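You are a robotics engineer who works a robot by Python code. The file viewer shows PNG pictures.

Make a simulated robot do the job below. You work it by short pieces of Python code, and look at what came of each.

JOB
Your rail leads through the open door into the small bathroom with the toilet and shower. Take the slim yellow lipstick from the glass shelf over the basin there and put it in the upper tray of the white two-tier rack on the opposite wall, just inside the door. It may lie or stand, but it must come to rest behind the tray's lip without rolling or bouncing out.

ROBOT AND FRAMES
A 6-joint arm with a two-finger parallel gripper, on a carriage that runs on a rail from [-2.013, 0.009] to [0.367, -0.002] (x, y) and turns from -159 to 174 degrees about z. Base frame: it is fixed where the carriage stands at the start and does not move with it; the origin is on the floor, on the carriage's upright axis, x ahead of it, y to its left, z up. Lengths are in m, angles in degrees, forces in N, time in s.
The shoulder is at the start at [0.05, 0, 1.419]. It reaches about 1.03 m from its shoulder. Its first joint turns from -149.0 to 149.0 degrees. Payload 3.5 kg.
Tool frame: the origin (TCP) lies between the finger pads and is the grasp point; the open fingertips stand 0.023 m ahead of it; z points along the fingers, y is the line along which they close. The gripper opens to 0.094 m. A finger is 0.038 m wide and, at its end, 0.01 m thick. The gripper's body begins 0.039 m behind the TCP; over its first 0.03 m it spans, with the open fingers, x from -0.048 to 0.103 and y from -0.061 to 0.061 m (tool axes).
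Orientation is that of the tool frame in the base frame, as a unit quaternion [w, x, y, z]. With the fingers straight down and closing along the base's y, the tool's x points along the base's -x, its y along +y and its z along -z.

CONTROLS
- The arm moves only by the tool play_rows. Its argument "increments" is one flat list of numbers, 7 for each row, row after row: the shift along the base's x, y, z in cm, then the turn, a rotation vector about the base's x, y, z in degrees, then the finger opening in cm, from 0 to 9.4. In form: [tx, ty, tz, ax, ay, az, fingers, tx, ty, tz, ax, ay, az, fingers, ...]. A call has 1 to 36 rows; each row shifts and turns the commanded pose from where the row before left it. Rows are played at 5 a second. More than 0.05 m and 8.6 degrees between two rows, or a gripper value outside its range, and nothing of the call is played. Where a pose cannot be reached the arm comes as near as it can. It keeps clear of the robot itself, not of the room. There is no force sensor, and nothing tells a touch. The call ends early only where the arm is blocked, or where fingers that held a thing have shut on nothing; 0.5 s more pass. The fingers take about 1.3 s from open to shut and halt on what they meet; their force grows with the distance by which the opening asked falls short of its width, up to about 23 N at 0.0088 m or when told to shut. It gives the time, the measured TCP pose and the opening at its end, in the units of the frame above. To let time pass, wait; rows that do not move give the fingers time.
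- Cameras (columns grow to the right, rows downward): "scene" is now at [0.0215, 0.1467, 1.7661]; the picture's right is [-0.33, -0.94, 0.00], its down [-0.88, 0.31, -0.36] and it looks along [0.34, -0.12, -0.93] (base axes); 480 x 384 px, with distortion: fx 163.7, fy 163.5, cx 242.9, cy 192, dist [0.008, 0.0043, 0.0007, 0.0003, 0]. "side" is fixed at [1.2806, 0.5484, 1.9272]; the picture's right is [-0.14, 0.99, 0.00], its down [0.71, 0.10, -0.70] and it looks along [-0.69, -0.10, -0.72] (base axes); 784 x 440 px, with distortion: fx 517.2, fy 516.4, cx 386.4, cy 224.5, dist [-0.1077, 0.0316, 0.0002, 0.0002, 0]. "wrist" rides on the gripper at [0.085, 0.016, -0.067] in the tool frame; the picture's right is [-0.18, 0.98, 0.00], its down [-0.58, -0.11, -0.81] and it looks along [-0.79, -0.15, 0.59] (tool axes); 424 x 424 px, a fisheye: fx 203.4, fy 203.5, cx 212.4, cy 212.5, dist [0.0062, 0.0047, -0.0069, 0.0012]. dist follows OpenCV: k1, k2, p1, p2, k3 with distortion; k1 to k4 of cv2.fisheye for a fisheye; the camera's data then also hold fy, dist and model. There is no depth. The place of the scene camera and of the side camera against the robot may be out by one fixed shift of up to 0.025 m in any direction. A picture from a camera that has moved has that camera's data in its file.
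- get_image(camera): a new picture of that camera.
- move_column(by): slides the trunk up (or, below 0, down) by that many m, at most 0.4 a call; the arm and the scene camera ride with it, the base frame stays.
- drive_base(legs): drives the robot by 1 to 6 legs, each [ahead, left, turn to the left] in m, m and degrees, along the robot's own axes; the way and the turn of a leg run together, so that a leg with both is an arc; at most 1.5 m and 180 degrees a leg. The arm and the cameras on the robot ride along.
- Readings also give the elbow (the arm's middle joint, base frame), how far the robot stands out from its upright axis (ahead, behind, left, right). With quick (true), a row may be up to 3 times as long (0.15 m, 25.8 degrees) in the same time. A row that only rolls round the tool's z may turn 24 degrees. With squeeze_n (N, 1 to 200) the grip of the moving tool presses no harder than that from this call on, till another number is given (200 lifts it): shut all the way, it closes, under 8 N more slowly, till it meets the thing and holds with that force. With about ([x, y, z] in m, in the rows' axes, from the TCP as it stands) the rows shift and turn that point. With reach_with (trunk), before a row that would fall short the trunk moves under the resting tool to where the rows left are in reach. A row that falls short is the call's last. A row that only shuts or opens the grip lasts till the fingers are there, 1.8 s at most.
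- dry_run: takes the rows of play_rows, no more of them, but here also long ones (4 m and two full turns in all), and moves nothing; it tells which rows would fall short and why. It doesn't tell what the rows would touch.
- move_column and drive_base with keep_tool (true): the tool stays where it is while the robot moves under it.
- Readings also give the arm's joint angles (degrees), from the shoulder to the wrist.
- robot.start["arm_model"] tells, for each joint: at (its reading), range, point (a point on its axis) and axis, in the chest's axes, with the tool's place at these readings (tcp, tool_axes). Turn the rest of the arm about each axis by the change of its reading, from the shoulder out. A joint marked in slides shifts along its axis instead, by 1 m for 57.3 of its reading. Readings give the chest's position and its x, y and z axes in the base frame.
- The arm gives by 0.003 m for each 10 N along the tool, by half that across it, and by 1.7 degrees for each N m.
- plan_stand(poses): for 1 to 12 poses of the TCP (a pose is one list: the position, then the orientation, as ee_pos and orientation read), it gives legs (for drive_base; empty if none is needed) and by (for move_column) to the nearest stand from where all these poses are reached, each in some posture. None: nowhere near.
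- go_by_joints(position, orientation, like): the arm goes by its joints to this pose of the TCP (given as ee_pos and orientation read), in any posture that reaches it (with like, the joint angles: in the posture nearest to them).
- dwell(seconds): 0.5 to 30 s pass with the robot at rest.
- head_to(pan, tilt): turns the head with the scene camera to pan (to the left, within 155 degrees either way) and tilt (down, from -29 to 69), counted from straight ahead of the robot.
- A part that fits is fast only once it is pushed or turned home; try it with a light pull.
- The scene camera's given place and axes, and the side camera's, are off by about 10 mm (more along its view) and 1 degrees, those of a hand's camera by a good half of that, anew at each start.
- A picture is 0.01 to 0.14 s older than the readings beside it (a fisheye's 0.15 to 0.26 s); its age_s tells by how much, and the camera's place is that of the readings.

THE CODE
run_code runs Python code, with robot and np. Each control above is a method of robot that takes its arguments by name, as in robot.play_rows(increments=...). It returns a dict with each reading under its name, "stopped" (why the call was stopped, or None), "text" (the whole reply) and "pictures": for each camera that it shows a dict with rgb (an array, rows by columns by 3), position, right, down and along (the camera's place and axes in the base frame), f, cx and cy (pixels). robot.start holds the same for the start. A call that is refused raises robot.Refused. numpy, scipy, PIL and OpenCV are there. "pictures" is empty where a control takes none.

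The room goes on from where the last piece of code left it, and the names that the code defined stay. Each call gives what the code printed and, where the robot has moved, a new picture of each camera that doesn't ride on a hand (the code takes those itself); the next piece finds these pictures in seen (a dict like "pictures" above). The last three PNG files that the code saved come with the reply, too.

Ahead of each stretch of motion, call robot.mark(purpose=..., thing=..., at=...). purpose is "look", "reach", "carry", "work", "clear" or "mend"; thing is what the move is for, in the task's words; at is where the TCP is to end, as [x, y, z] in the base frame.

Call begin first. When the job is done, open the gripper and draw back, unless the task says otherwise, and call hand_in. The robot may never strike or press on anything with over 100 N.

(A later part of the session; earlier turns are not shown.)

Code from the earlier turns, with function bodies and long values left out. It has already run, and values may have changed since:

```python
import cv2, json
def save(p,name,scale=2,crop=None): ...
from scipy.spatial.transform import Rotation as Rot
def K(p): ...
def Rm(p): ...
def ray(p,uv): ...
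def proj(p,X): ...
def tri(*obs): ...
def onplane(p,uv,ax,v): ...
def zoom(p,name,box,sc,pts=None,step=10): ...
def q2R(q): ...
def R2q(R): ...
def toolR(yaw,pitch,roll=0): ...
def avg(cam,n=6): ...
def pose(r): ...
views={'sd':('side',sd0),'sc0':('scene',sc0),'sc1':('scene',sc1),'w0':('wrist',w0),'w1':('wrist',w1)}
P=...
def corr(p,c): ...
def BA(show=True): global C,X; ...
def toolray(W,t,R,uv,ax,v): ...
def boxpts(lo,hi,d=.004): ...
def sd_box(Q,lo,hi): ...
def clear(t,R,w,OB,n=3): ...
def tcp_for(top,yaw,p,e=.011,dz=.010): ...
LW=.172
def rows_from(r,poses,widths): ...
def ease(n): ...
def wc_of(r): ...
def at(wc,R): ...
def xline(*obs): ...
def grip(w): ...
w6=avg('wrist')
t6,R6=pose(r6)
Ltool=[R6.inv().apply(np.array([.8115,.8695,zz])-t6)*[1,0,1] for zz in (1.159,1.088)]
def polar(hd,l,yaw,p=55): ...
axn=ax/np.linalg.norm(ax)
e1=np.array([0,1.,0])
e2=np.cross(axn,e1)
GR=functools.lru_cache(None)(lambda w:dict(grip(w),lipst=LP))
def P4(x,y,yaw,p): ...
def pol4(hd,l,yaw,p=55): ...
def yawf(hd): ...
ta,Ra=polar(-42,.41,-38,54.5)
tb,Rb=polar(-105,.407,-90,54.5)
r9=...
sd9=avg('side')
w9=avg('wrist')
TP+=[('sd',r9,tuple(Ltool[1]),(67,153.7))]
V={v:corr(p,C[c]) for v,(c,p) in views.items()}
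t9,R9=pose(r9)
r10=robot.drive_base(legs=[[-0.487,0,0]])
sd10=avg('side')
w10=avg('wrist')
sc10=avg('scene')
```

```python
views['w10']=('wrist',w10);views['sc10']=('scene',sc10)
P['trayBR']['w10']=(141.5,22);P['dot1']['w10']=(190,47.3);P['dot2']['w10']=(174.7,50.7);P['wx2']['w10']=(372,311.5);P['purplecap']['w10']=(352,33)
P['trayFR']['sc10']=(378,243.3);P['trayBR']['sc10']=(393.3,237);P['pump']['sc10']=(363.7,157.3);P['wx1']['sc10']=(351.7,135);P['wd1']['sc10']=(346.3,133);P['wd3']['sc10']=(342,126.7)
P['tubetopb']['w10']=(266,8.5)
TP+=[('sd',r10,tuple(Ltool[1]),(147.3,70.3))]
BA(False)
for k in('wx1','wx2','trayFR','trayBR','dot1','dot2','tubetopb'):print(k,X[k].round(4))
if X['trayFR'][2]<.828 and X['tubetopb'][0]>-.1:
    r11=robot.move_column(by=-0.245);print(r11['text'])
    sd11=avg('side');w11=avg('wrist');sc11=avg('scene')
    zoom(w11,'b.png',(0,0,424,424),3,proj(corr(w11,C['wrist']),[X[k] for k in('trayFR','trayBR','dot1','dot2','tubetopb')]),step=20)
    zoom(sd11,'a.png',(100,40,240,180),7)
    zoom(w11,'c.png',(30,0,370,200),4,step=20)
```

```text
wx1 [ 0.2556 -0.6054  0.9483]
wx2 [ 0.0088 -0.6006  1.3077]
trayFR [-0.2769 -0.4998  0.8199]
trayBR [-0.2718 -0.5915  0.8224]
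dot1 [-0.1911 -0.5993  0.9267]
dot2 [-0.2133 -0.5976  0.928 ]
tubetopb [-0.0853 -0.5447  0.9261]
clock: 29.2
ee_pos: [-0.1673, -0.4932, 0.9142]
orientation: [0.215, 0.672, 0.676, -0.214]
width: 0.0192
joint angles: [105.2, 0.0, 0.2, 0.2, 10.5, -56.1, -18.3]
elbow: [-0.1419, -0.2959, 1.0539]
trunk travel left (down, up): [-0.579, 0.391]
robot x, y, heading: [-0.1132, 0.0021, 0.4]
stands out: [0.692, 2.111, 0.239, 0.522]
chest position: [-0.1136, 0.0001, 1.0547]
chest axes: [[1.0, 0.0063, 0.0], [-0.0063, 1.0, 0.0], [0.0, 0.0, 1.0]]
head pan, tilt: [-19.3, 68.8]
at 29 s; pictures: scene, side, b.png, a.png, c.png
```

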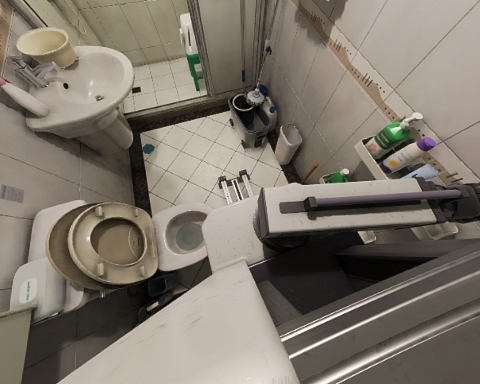

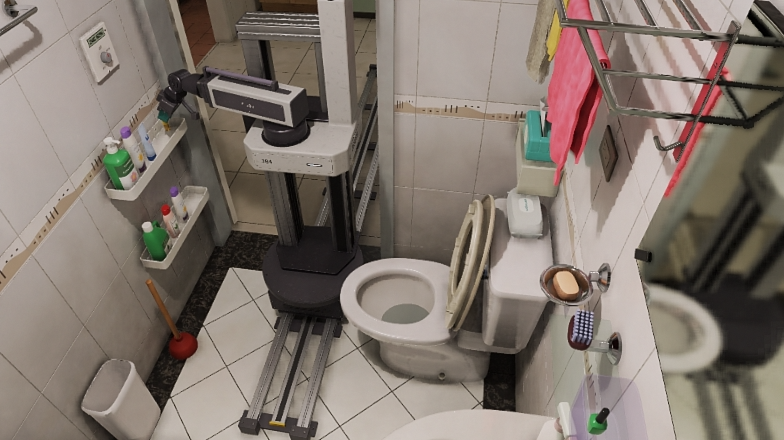

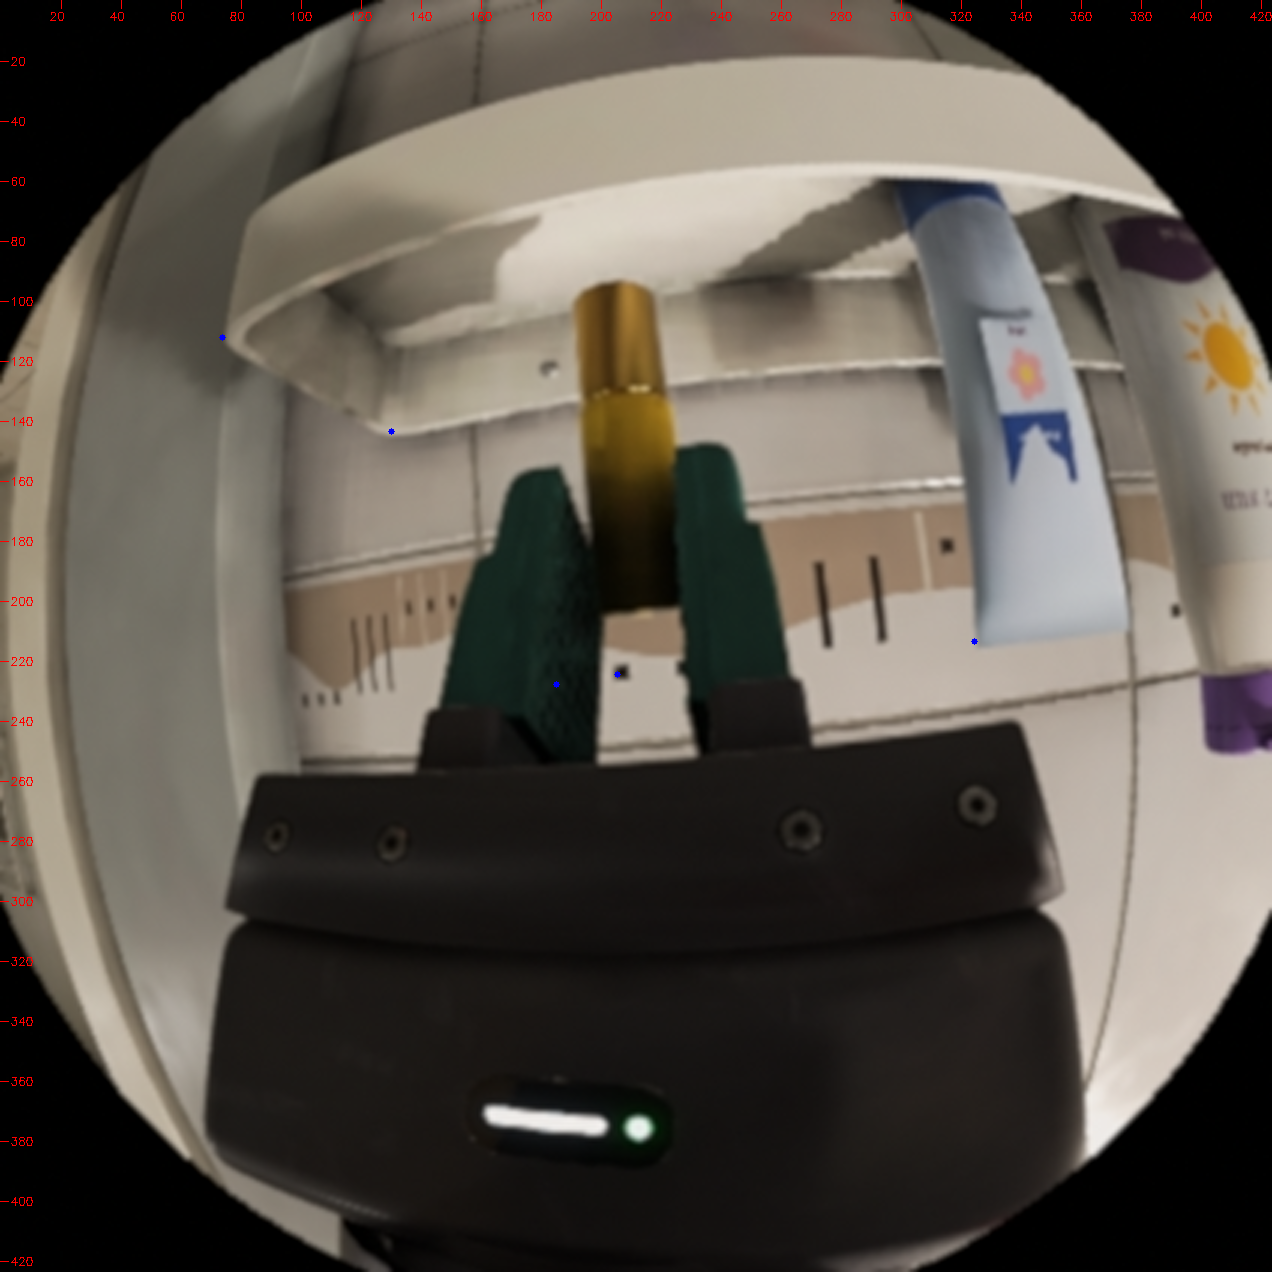

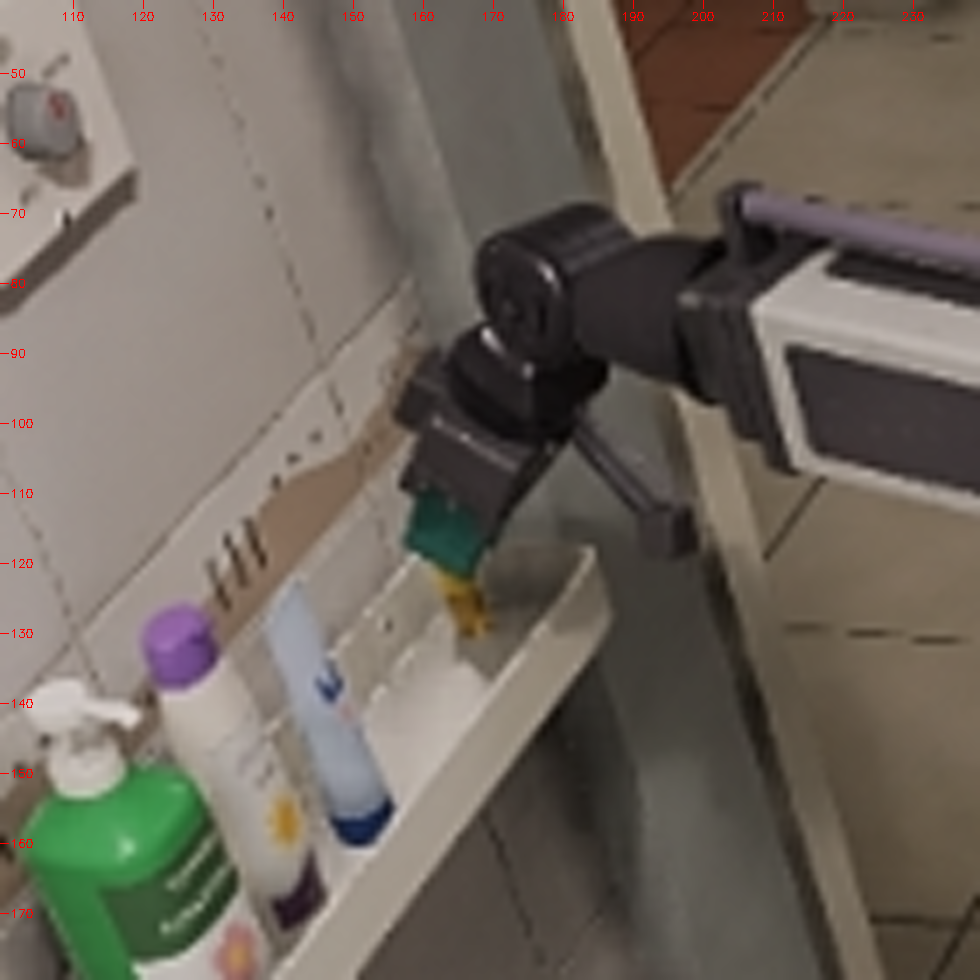

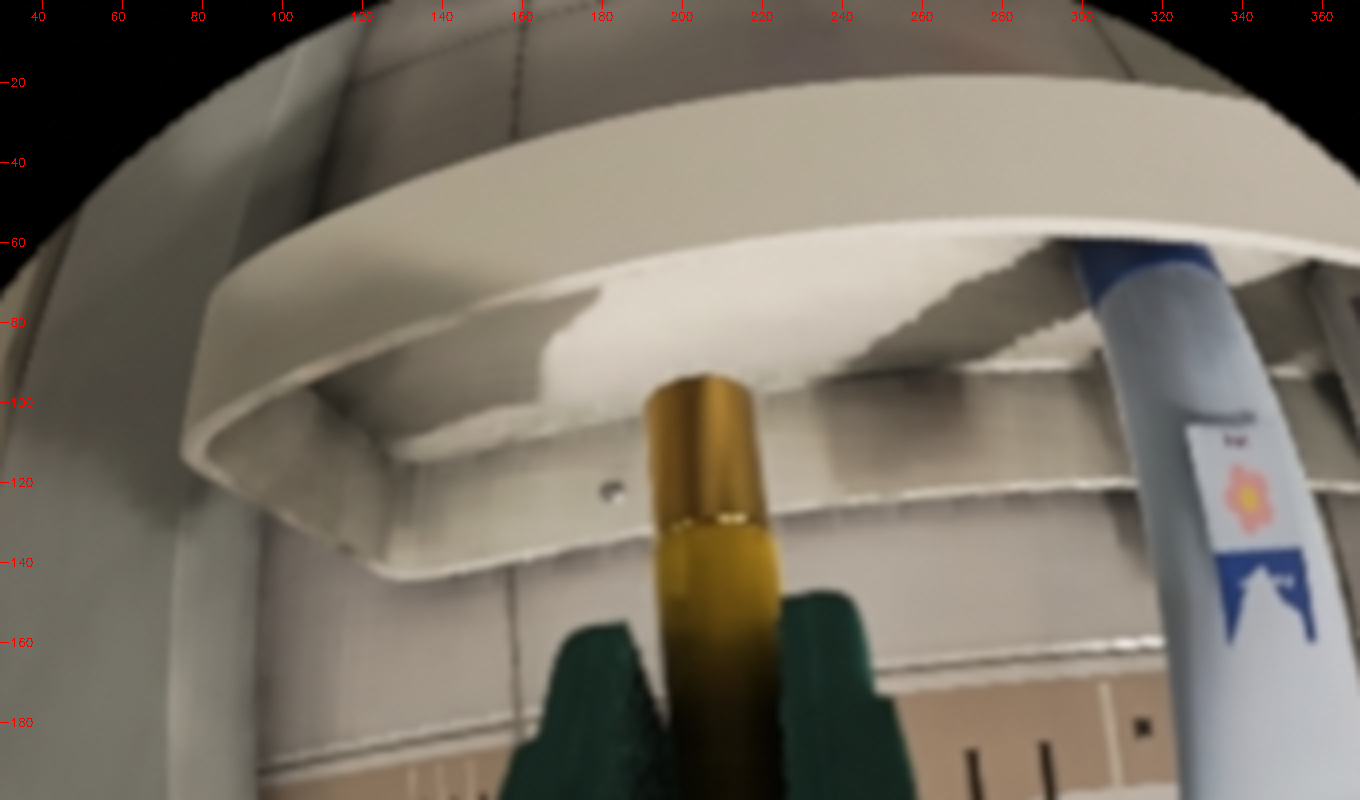

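```python
views['w11']=('wrist',w11)
P['trayBR']['w11']=(128.5,143);P['trayFR']['w11']=(78,113);P['dot1']['w11']=(206.7,223.3);P['tubetopb']['w11']=(326,214.5);P['tubetopa']['w11']=(375,209)
P['sq']=dict(w11=(315,181.2),w10=(269.3,24.7));P['bar3b']=dict(w11=(293.3,213),w10=(255,37));P['bar2a']=dict(w11=(272.3,187),w10=(237.7,27.3));P['wx3']=dict(w11=(377.3,228.3),w10=(331.7,52.3),sd=(110,131));P['screw']=dict(w11=(182.7,122.3),sd=(155,129))
P['sq2']=dict(w11=(135.7,201.7),w10=(138.7,49))
BA(False)
for k in('wx1','wx2','wx3','sq','sq2','bar3b','bar2a','screw','trayFR','trayBR','dot1','tubetopb','liptop','lipbase'):print(k,X[k].round(4))
V={v:corr(p,C[c]) for v,(c,p) in views.items()};W=V['w11']
yw=np.mean([X[k][1] for k in('wx3','sq','sq2','bar3b','bar2a','dot1')]);print('wall',yw)
bl=[onplane(W,uv,1,yw+.002) for uv in[(170,137),(228,127),(290,121)]];print('back lip',bl);zl=np.mean([b[2] for b in bl])
print('floor',[onplane(W,uv,1,yw+.0035) for uv in[(150,112),(185,104.5),(228,97),(290,92.7)]])
fl=[onplane(W,uv,2,zl) for uv in[(170,70),(228,57),(290,53.8),(290,58.5)]];print('front lip',fl)
print('bottom',[onplane(W,uv,1,fl[1][1]) for uv in[(170,32),(228,20.7),(290,18.3)]])
print('end lip',onplane(W,(105,129),2,zl),'end floor',onplane(W,(114,102),0,onplane(W,(105,128),2,zl)[0]))
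t11,R11=pose(r11);print('lipstick',[t11+R11.apply(l) for l in Ltool],toolray(W,t11,R11,(204,99.5),1,0),Ltool[1])
print(proj(W,[t11+R11.apply(Ltool[1]+.0092*(np.cos(a)*e1+np.sin(a)*e2)) for a in np.arange(4)*np.pi/2]))
zoom(w10,'a.png',(110,0,260,70),8)
```

```text
wx1 [ 0.2556 -0.6053  0.948 ]
wx2 [ 0.0084 -0.6007  1.3075]
wx3 [ 0.0101 -0.6009  0.9536]
sq [-0.0693 -0.5997  0.8934]
sq2 [-0.2728 -0.6006  0.8926]
bar3b [-0.0982 -0.599   0.9243]
bar2a [-0.1175 -0.5999  0.8952]
screw [-0.2032 -0.5878  0.8133]
trayFR [-0.2748 -0.5029  0.8202]
trayBR [-0.273  -0.5905  0.8219]
dot1 [-0.1903 -0.6001  0.9257]
tubetopb [-0.0849 -0.5432  0.9272]
liptop [0.8101 0.8691 1.1587]
lipbase [0.8108 0.8703 1.0877]
wall -0.6000470145701994
back lip [array([-0.2223, -0.598 ,  0.8235]), array([-0.1553, -0.598 ,  0.8235]), array([-0.0853, -0.598 ,  0.8233])]
floor [array([-0.2467, -0.5965,  0.7834]), array([-0.2013, -0.5965,  0.7849]), array([-0.1502, -0.5965,  0.7849]), array([-0.0768, -0.5965,  0.7861])]
front lip [array([-0.1837, -0.4901,  0.8234]), array([-0.1459, -0.4886,  0.8234]), array([-0.1062, -0.4893,  0.8234]), array([-0.1054, -0.4942,  0.8234])]
bottom [array([-0.1831, -0.4886,  0.7822]), array([-0.1401, -0.4886,  0.7825]), array([-0.0938, -0.4886,  0.7826])]
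end lip [-0.2712 -0.5402  0.8234] end floor [-0.2698 -0.5506  0.7858]
lipstick [array([-0.16720175, -0.51015134,  0.91319732]), array([-0.16723029, -0.50973469,  0.84219905])] [0.0271 0.     0.0755] [0.02812021 0.         0.06831392]
[[216.68698985  99.72850483]
 [205.81553095 108.29821378]
 [190.11917316 104.57670201]
 [200.41295692  95.05016021]]
at 29 s; pictures: a.png
```

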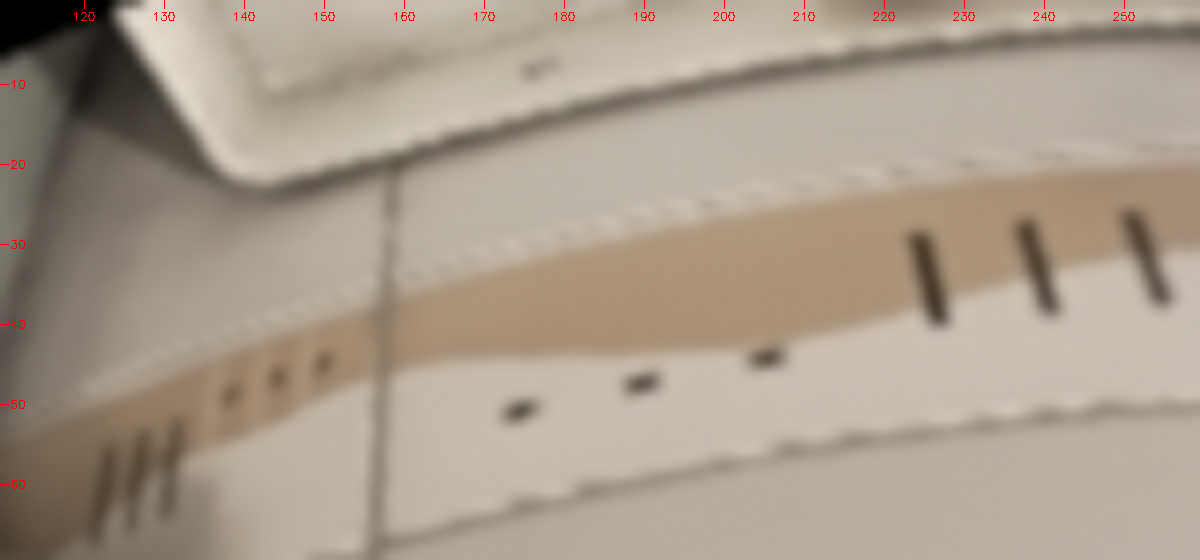

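```python
print('back lip line',xline(('w10',(190,13.8)),('w11',(190,133.7))),'floor line',xline(('w10',(160,7.3)),('w11',(160,109.7))))
print('screw',tri((V['w10'],(177,8)),(W,(182.7,122.3))),'corner',tri((V['w10'],(143,11.3)),(W,(128,114))))
print('front lip line',xline(('w11',(228,59)),('sd',(170,138.3))),xline(('w11',(228,59)),('sc10',(370,234))))
OB2=dict(wall=((-1,-.7,0),(2,-.592,2)),lip=((-.275,-.494,.78),(.17,-.487,.825)),end=((-.278,-.6,.775),(-.27,-.487,.825)),tube=((-.087,-.56,.78),(-.035,-.525,.93)),bottles=((-.015,-.57,.78),(.15,-.5,.99)),frame=((-.5,-.6,0),(-.32,-.53,2)))
Rp=toolR(-90,54.4,180);tpl=np.array([-.180,-.529,0]);tpl[2]=wc_of(r11)[2]-LW*np.sin(np.radians(54.4))
print(tpl,Rp.apply(axn),clear(np.r_[tpl[:2],.858],Rp,.04,OB2,5))
E=ease(5);ps=[(t11+(tpl-t11)*u,Rot.from_rotvec((Rp*R11.inv()).as_rotvec()*u)*R11) for u in E]
rows=rows_from(r11,ps,[0]*5);d=robot.dry_run(increments=rows)['text'];print(d)
if d.startswith('every'):
    r12=robot.play_rows(increments=rows);print(r12['text'])
    w12=avg('wrist');zoom(w12,'c.png',(20,0,400,230),4,step=20)
```

```text
back lip line [-0.6061  0.8206] floor line [-0.5925  0.7866]
screw (array([-0.2054, -0.5918,  0.8111]), [0.0011, 0.0011]) corner (array([-0.2732, -0.5904,  0.7812]), [0.0016, 0.0016])
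front lip line [-0.4766  0.8366] [-0.4871  0.8267]
[-0.18       -0.529       0.91470983] [ 0.00000000e+00  7.60379296e-04 -9.99999711e-01] [(0.029, 'fing', 'lip'), (0.036, 'fing', 'wall'), (0.036, 'lipst', 'wall'), (0.042, 'lipst', 'lip'), (0.044, 'body', 'tube')]
every row is in reach
clock: 30.5
ee_pos: [-0.1806, -0.5296, 0.9153]
orientation: [0.216, 0.674, 0.672, -0.218]
width: 0.0192
joint angles: [105.5, 0.0, 1.3, 1.3, 10.4, -55.6, -18.2]
elbow: [-0.1531, -0.3333, 1.0531]
joints allow a turn about the tool's z of: [190.0, -150.0]
trunk travel left (down, up): [-0.579, 0.391]
robot x, y, heading: [-0.1132, 0.0021, 0.4]
stands out: [0.692, 2.111, 0.239, 0.559]
chest position: [-0.1136, 0.0, 1.0547]
chest axes: [[1.0, 0.0063, 0.0], [-0.0063, 1.0, 0.0001], [0.0, -0.0001, 1.0]]
head pan, tilt: [-19.3, 68.8]
at 31 s; pictures: scene, side, c.png
```

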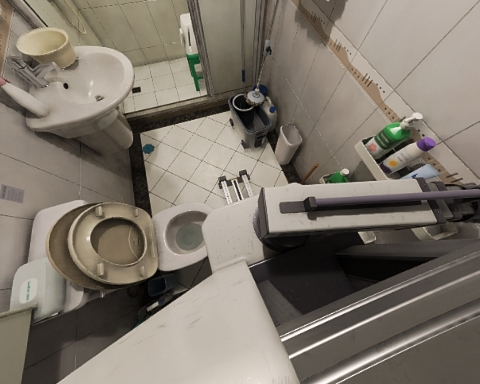

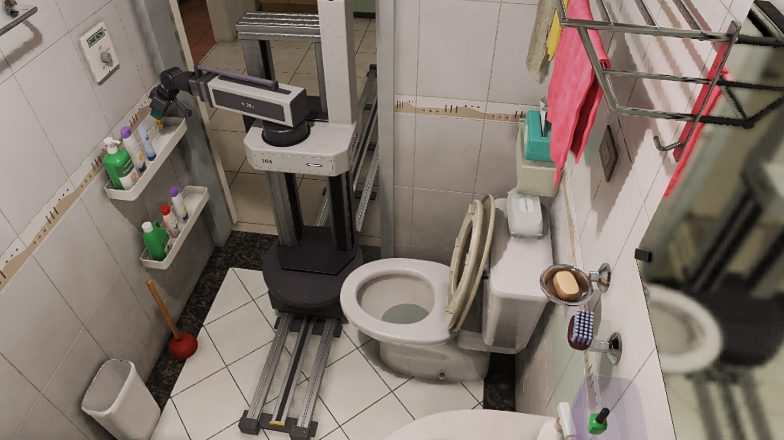

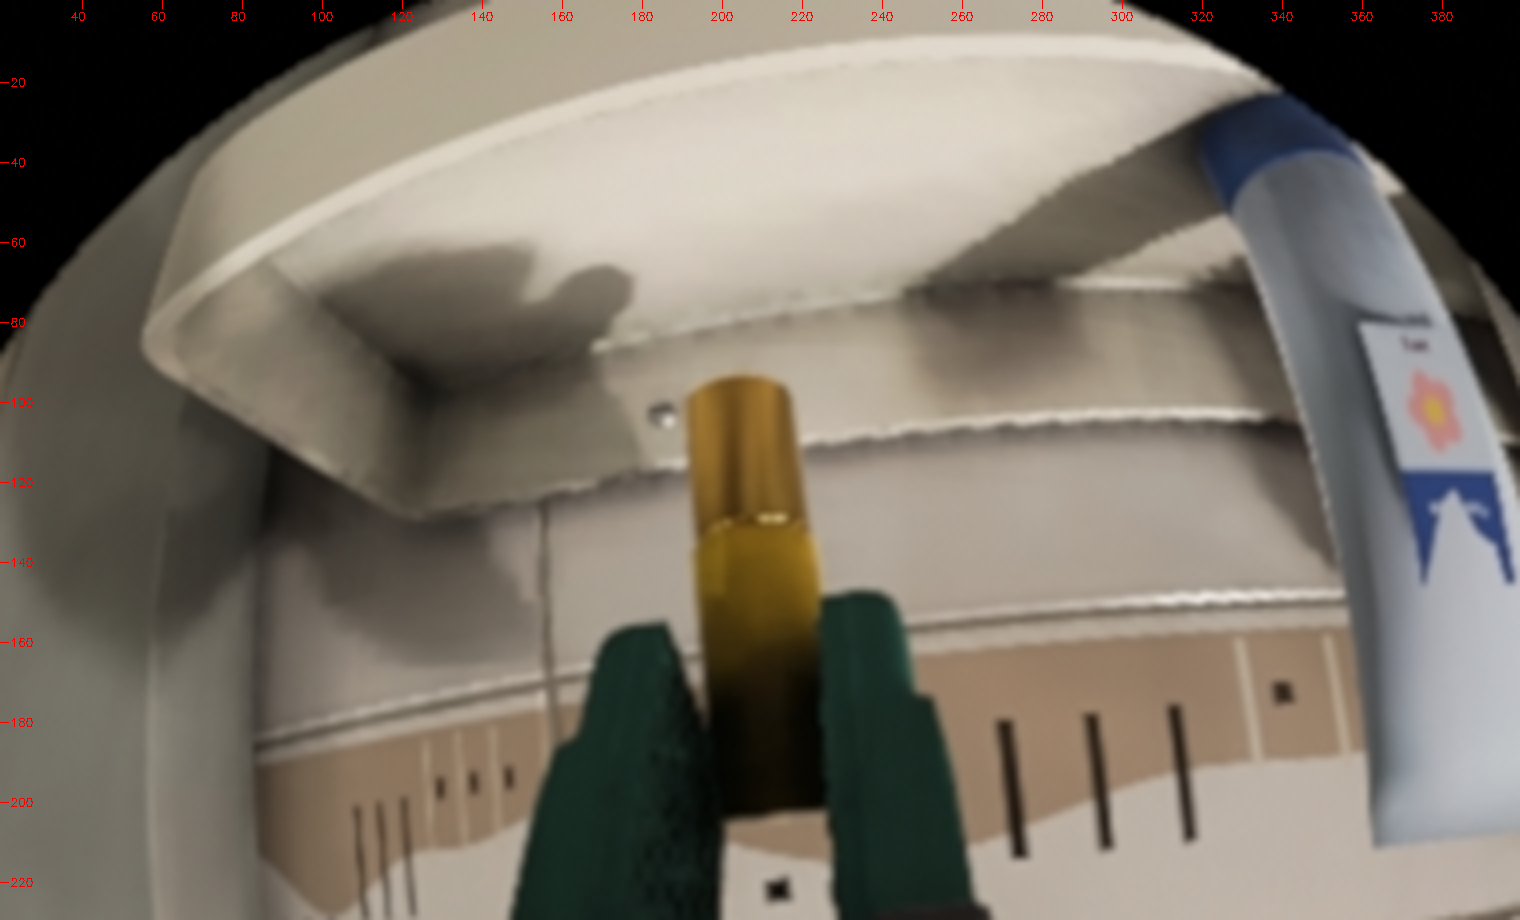

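```python
views['w12']=('wrist',w12);V['w12']=corr(w12,C['wrist'])
print('floor',[onplane(V['w12'],uv,1,-.595) for uv in[(175,86),(240,74.5),(300,71.5)]],xline(('w12',(240,74.5)),('w11',(228,97)),('w10',(160,7.3))),'front lip',xline(('w12',(228,16)),('w11',(228,61))))
r13=robot.move_column(by=-0.049);print(r13['text'])
w13=avg('wrist');sd13=avg('side');zoom(w13,'c.png',(20,0,400,260),4,step=20);zoom(sd13,'a.png',(120,70,230,180),8)
```

```text
floor [array([-0.2153, -0.595 ,  0.7837]), array([-0.1485, -0.595 ,  0.784 ]), array([-0.0863, -0.595 ,  0.7845])] [-0.592   0.7872] front lip [-0.4906  0.8252]
clock: 31.7
ee_pos: [-0.1808, -0.5296, 0.8657]
orientation: [0.217, 0.673, 0.672, -0.218]
width: 0.0192
joint angles: [105.5, 0.0, 1.3, 1.3, 10.4, -55.6, -18.2]
elbow: [-0.1555, -0.3326, 1.0056]
trunk travel left (down, up): [-0.53, 0.44]
robot x, y, heading: [-0.1132, 0.0021, 0.4]
stands out: [0.692, 2.111, 0.239, 0.559]
chest position: [-0.114, 0.0002, 1.0049]
chest axes: [[1.0, 0.0063, 0.0], [-0.0063, 1.0, 0.0], [0.0, 0.0, 1.0]]
head pan, tilt: [-19.3, 68.8]
at 32 s; pictures: scene, side, c.png, a.png
```

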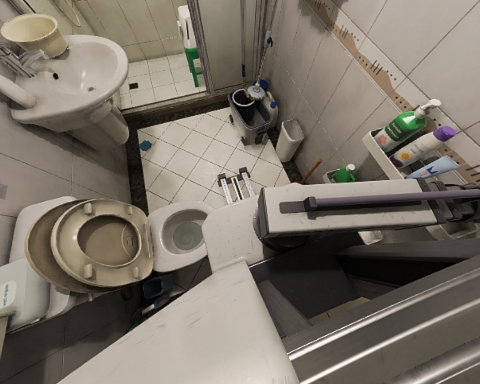

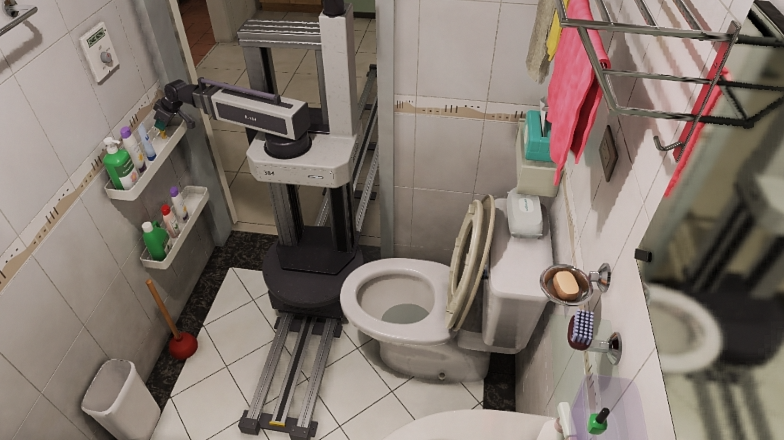

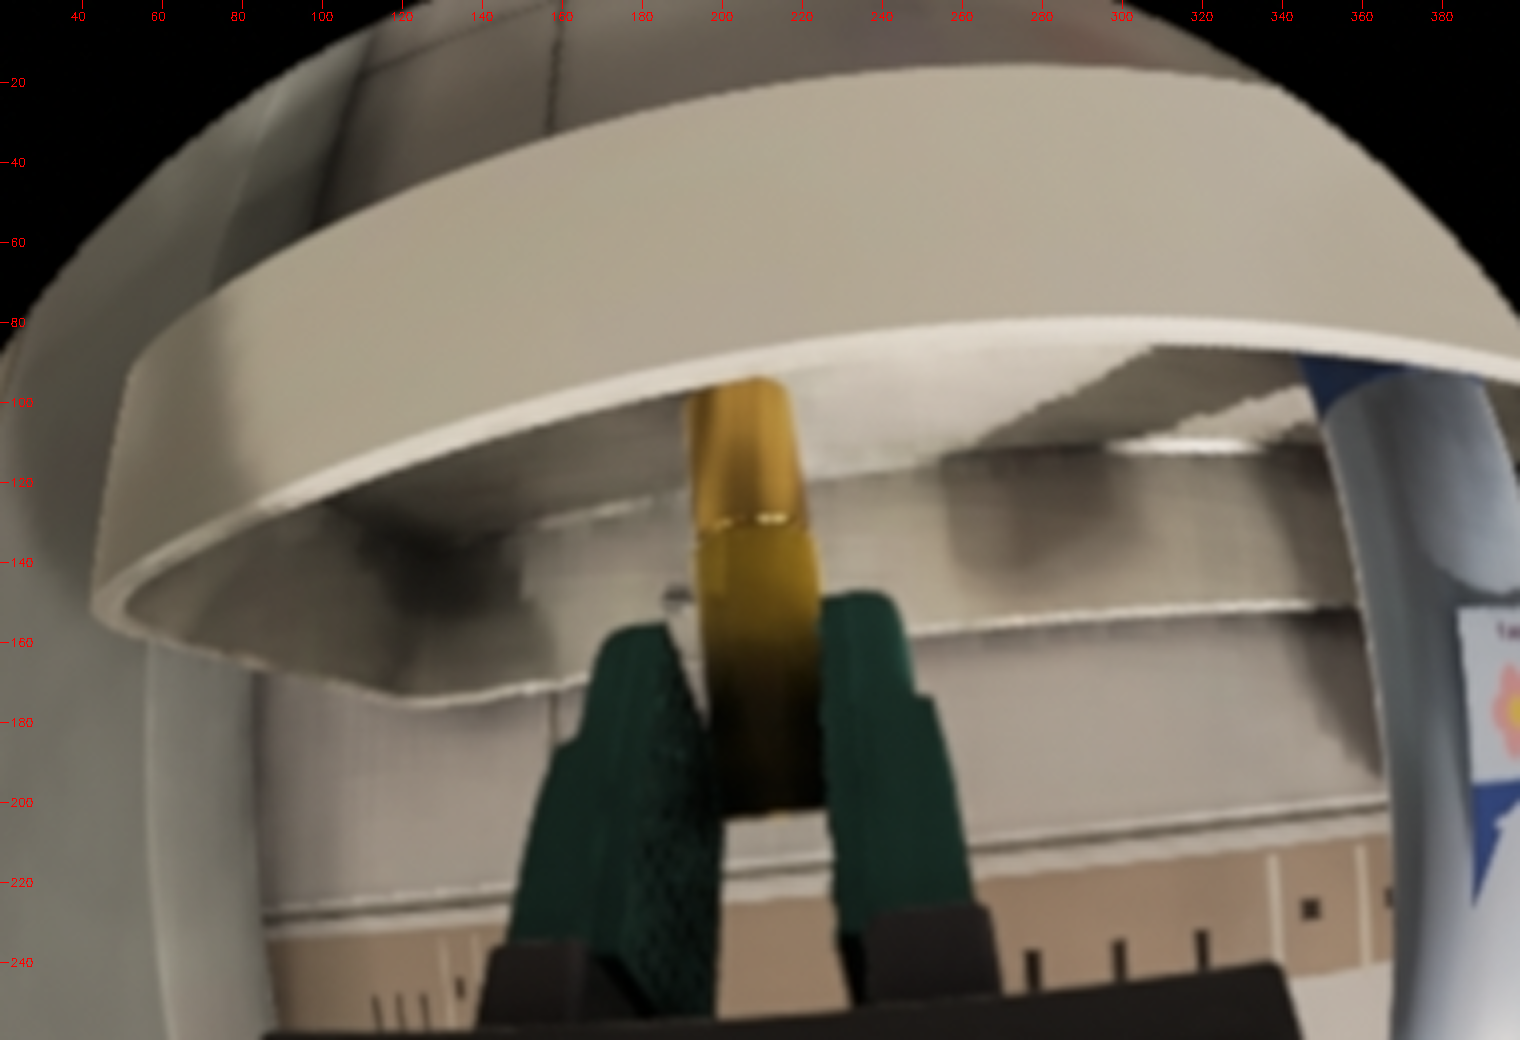

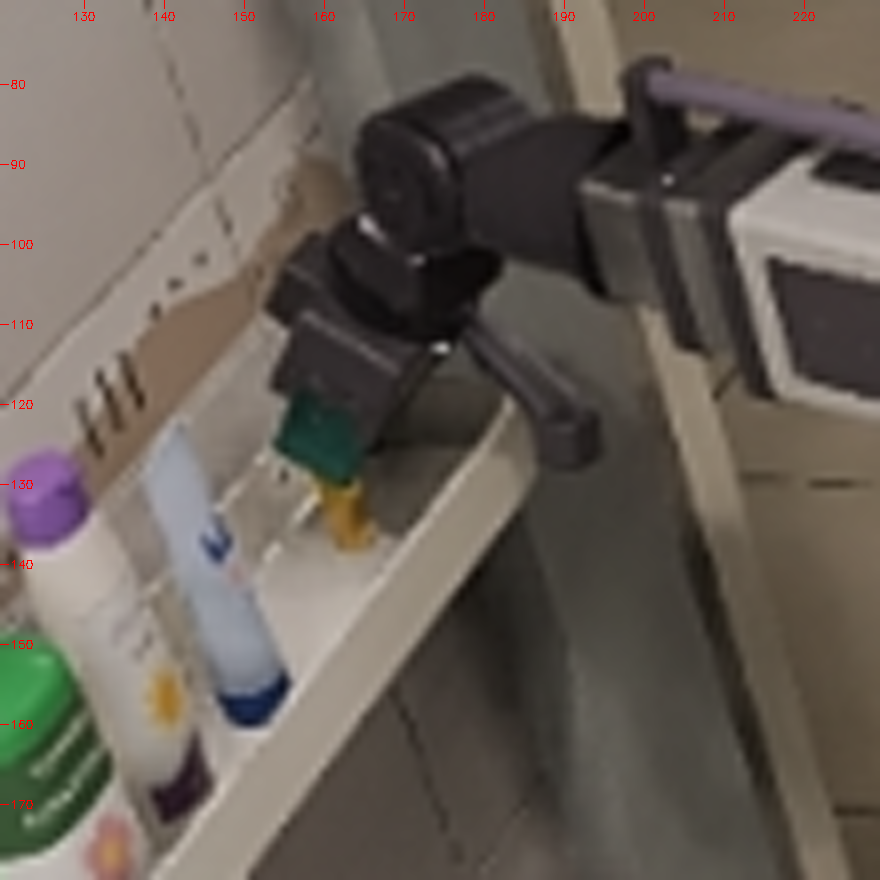

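```python
V['w13']=corr(w13,C['wrist']);t13,R13=pose(r13)
print('floor',xline(('w12',(240,74.5)),('w11',(228,97)),('w10',(160,7.3)),('w13',(240,117.5))),[onplane(V['w13'],uv,1,-.594) for uv in[(175,127.5),(240,117.5),(315,112.3)]])
print('front lip outer',xline(('w12',(228,10.5)),('w11',(228,57)),('w13',(228,83.3))),'bottom',xline(('w11',(228,20.7)),('w13',(228,18.3))),onplane(V['w13'],(228,18.3),1,-.4875))
print('screw',tri((V['w10'],(177,8)),(V['w11'],(182.7,122.3)),(V['w12'],(185.3,103)),(V['w13'],(189,149.3))),'sq',tri((V['w10'],(269.3,24.7)),(V['w11'],(315,181.2)),(V['w12'],(340,172.5)),(V['w13'],(347,226.5))))
b=t13+R13.apply(Ltool[1]);print('base',b,'near edge',onplane(V['w13'],(201,94),1,b[1]+.0092))
W6=corr(w6,C['wrist']);o,d=ray(W6,(201,94));b6=t6+R6.apply(Ltool[1]);hh=np.array([np.cos(.645),np.sin(.645),0]);print(b6,o+d*((b6-o)@hh-.0092)/(d@hh))
```

```text
floor [-0.592   0.7872] [array([-0.2163, -0.594 ,  0.7854]), array([-0.1559, -0.594 ,  0.7861]), array([-0.0848, -0.594 ,  0.7859])]
front lip outer [-0.4871  0.8249] bottom [-0.4786  0.7962] [-0.1563 -0.4875  0.7839]
screw (array([-0.205 , -0.5922,  0.8104]), [0.0017, 0.0007, 0.0004, 0.0009]) sq (array([-0.0691, -0.6   ,  0.8929]), [0.0005, 0.0005, 0.0006, 0.0007])
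base [-0.18089609 -0.54680918  0.79385731] near edge [-0.1798 -0.5376  0.7927]
[0.8118391  0.86904461 1.08799786] [0.80461665 0.86334176 1.08851979]
at 32 s; pictures: none, as the robot has not moved
```

```python
robot.mark(purpose='carry',thing='slim yellow lipstick',at=[-0.181,-0.530,0.8585])
r14=robot.move_column(by=-0.0075);print(r14['text'])
w14=avg('wrist');zoom(w14,'c.png',(130,70,300,240),5);zoom(w13,'b.png',(130,70,300,240),5)
for ww in (w13,w14): print(np.asarray(ww['rgb'],float)[197:210,208:220].mean((1,2)).round())
```

```text
clock: 32.3
ee_pos: [-0.1809, -0.529, 0.8576]
orientation: [0.217, 0.674, 0.672, -0.219]
width: 0.0192
joint angles: [105.5, 0.0, 1.3, 1.3, 10.4, -55.5, -18.2]
elbow: [-0.1539, -0.3316, 0.9956]
trunk travel left (down, up): [-0.523, 0.447]
robot x, y, heading: [-0.1132, 0.0021, 0.4]
stands out: [0.692, 2.111, 0.239, 0.559]
chest position: [-0.1129, 0.0001, 0.9971]
chest axes: [[1.0, 0.0063, 0.0], [-0.0063, 1.0, 0.0], [0.0, 0.0, 1.0]]
head pan, tilt: [-19.3, 68.8]
[  8.   8.   8.   7.   9.  27.  64. 105. 135. 147. 148. 149. 148.]
[  9.  10.  10.   9.  11.  32.  71. 111. 138. 147. 148. 148. 149.]
at 32 s; pictures: scene, side, c.png, b.png
```

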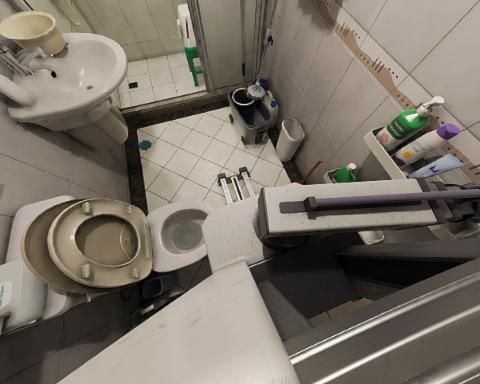

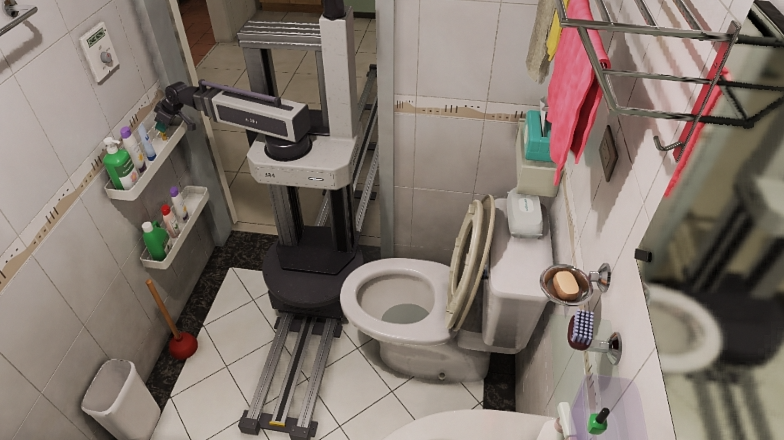

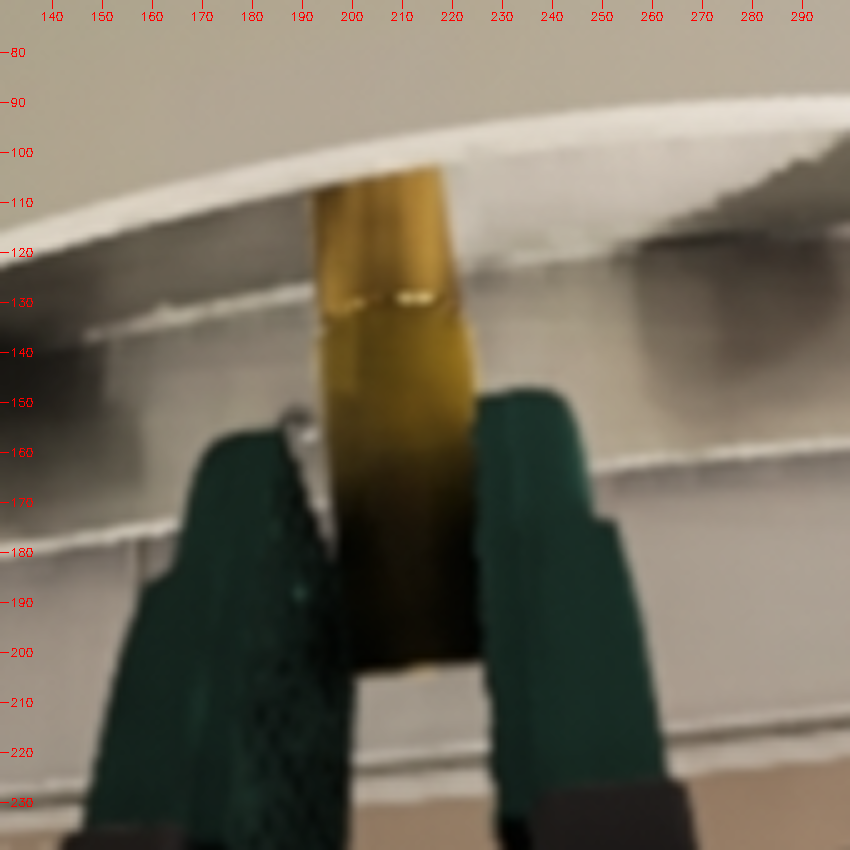

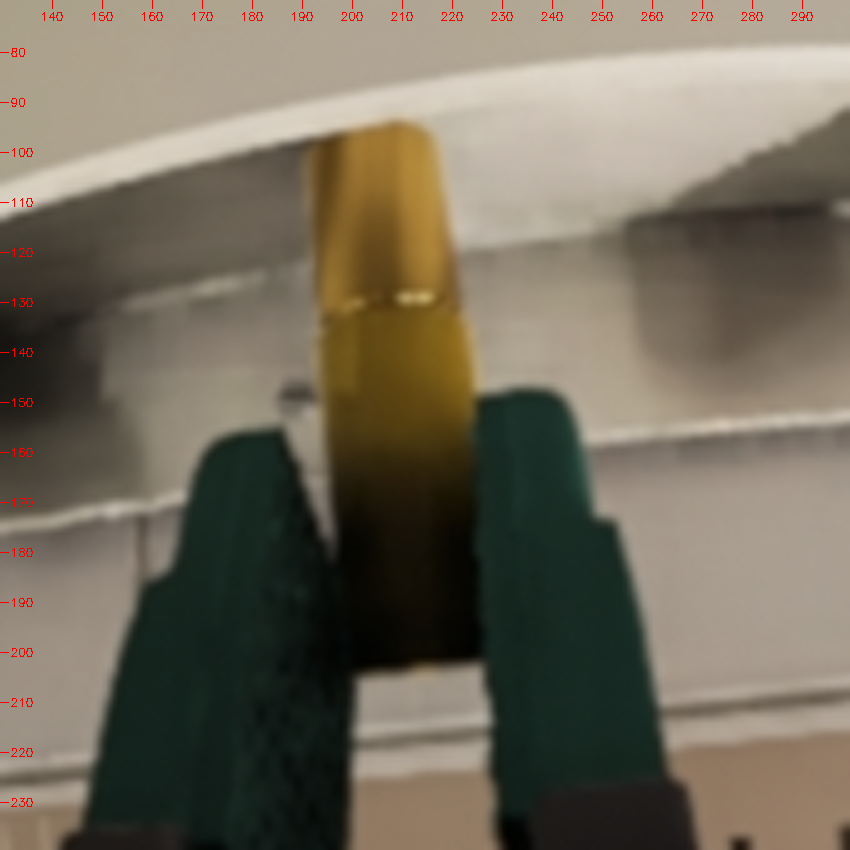

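```python
sd14=avg('side',10)
def shift(a,b,box):
    A=cv2.GaussianBlur(cv2.cvtColor(a['rgb'],cv2.COLOR_RGB2GRAY).astype(np.float32),(0,0),1);B=cv2.GaussianBlur(cv2.cvtColor(b['rgb'],cv2.COLOR_RGB2GRAY).astype(np.float32),(0,0),1)
    M=np.array([[1,0,box[0]],[0,1,box[1]+1]],np.float32)
    cc,M=cv2.findTransformECC(A[box[1]:box[3],box[0]:box[2]].copy(),B,M,cv2.MOTION_TRANSLATION,(3,200,1e-6),None,1);return (M[:,2]-box[:2]).round(2),round(cc,3)
for n,box,Xp in[('chest',(255,160,335,180),(.0,0,.86)),('boom',(220,95,295,122),(-.05,-.1,1.0)),('wrist',(168,84,200,104),(-.15,-.42,1.0)),('grip',(157,110,170,127),(-.15,-.52,.88))]:
    print(n,shift(sd13,sd14,box),np.diff(proj(V['sd'],[Xp,np.array(Xp)-[0,0,.0075]]),axis=0).round(2))
V['w14']=corr(w14,C['wrist'])
for n,box in[('sq',(335,214,365,240)),('lip',(225,72,262,97)),('left',(95,215,145,240))]:
    print(n,shift(w13,w14,box))
print(proj(V['w14'],X['sq'])-proj(V['w13'],X['sq']),proj(V['w14'],[-.155,-.488,.825])-proj(V['w13'],[-.155,-.488,.825]))
```

```text
chest (array([0.04, 1.97]), 0.977) [[0.32 1.77]]
boom (array([0.34, 2.24]), 0.998) [[0.41 1.95]]
wrist (array([0.7 , 2.05]), 0.981) [[0.59 1.86]]
grip (array([0.54, 1.67]), 0.887) [[0.6 1.7]]
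sq (array([0.58, 3.29]), 0.685)
lip (array([9.83, 9.  ]), 0.984)
left (array([-1.45,  4.7 ]), 0.969)
[[-0.36632491  8.13605456]] [[ 1.75292409 18.7653704 ]]
at 32 s; pictures: none, as the robot has not moved
```

```python
robot.mark(purpose='clear',thing='slim yellow lipstick',at=[-0.181,-0.529,0.998])
r15=robot.play_rows(increments=[0,0,0,0,0,0,5.0]);print(r15['text'])
w15=avg('wrist',3);zoom(w15,'b.png',(100,60,330,250),4)
if r15['width']>.04:
    r16=robot.move_column(by=0.14);print(r16['text'])
    w16=avg('wrist');sd16=avg('side');zoom(w16,'c.png',(40,0,400,260),4,step=20);zoom(sd16,'a.png',(80,20,240,210),6)
```

```text
clock: 33.3
ee_pos: [-0.1809, -0.529, 0.858]
orientation: [0.216, 0.674, 0.672, -0.219]
width: 0.0502
joint angles: [105.5, 0.0, 1.3, 1.3, 10.4, -55.5, -18.2]
elbow: [-0.1539, -0.3316, 0.9956]
joints allow a turn about the tool's z of: [190.0, -150.0]
trunk travel left (down, up): [-0.523, 0.447]
robot x, y, heading: [-0.1132, 0.0021, 0.4]
stands out: [0.692, 2.111, 0.239, 0.559]
chest position: [-0.1129, 0.0001, 0.9975]
chest axes: [[1.0, 0.0063, 0.0], [-0.0063, 1.0, 0.0], [0.0, 0.0, 1.0]]
head pan, tilt: [-19.3, 68.8]
clock: 35.5
ee_pos: [-0.1804, -0.5288, 0.9978]
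orientation: [0.216, 0.674, 0.672, -0.219]
width: 0.0502
joint angles: [105.6, 0.0, 1.3, 1.3, 10.4, -55.5, -18.3]
elbow: [-0.1548, -0.3324, 1.1363]
trunk travel left (down, up): [-0.663, 0.307]
robot x, y, heading: [-0.1132, 0.0021, 0.4]
stands out: [0.692, 2.111, 0.239, 0.558]
chest position: [-0.1135, 0.0, 1.1376]
chest axes: [[1.0, 0.0063, 0.0], [-0.0063, 1.0, 0.0], [0.0, 0.0, 1.0]]
head pan, tilt: [-19.3, 68.8]
at 35 s; pictures: scene, side, b.png, c.png, a.png
```

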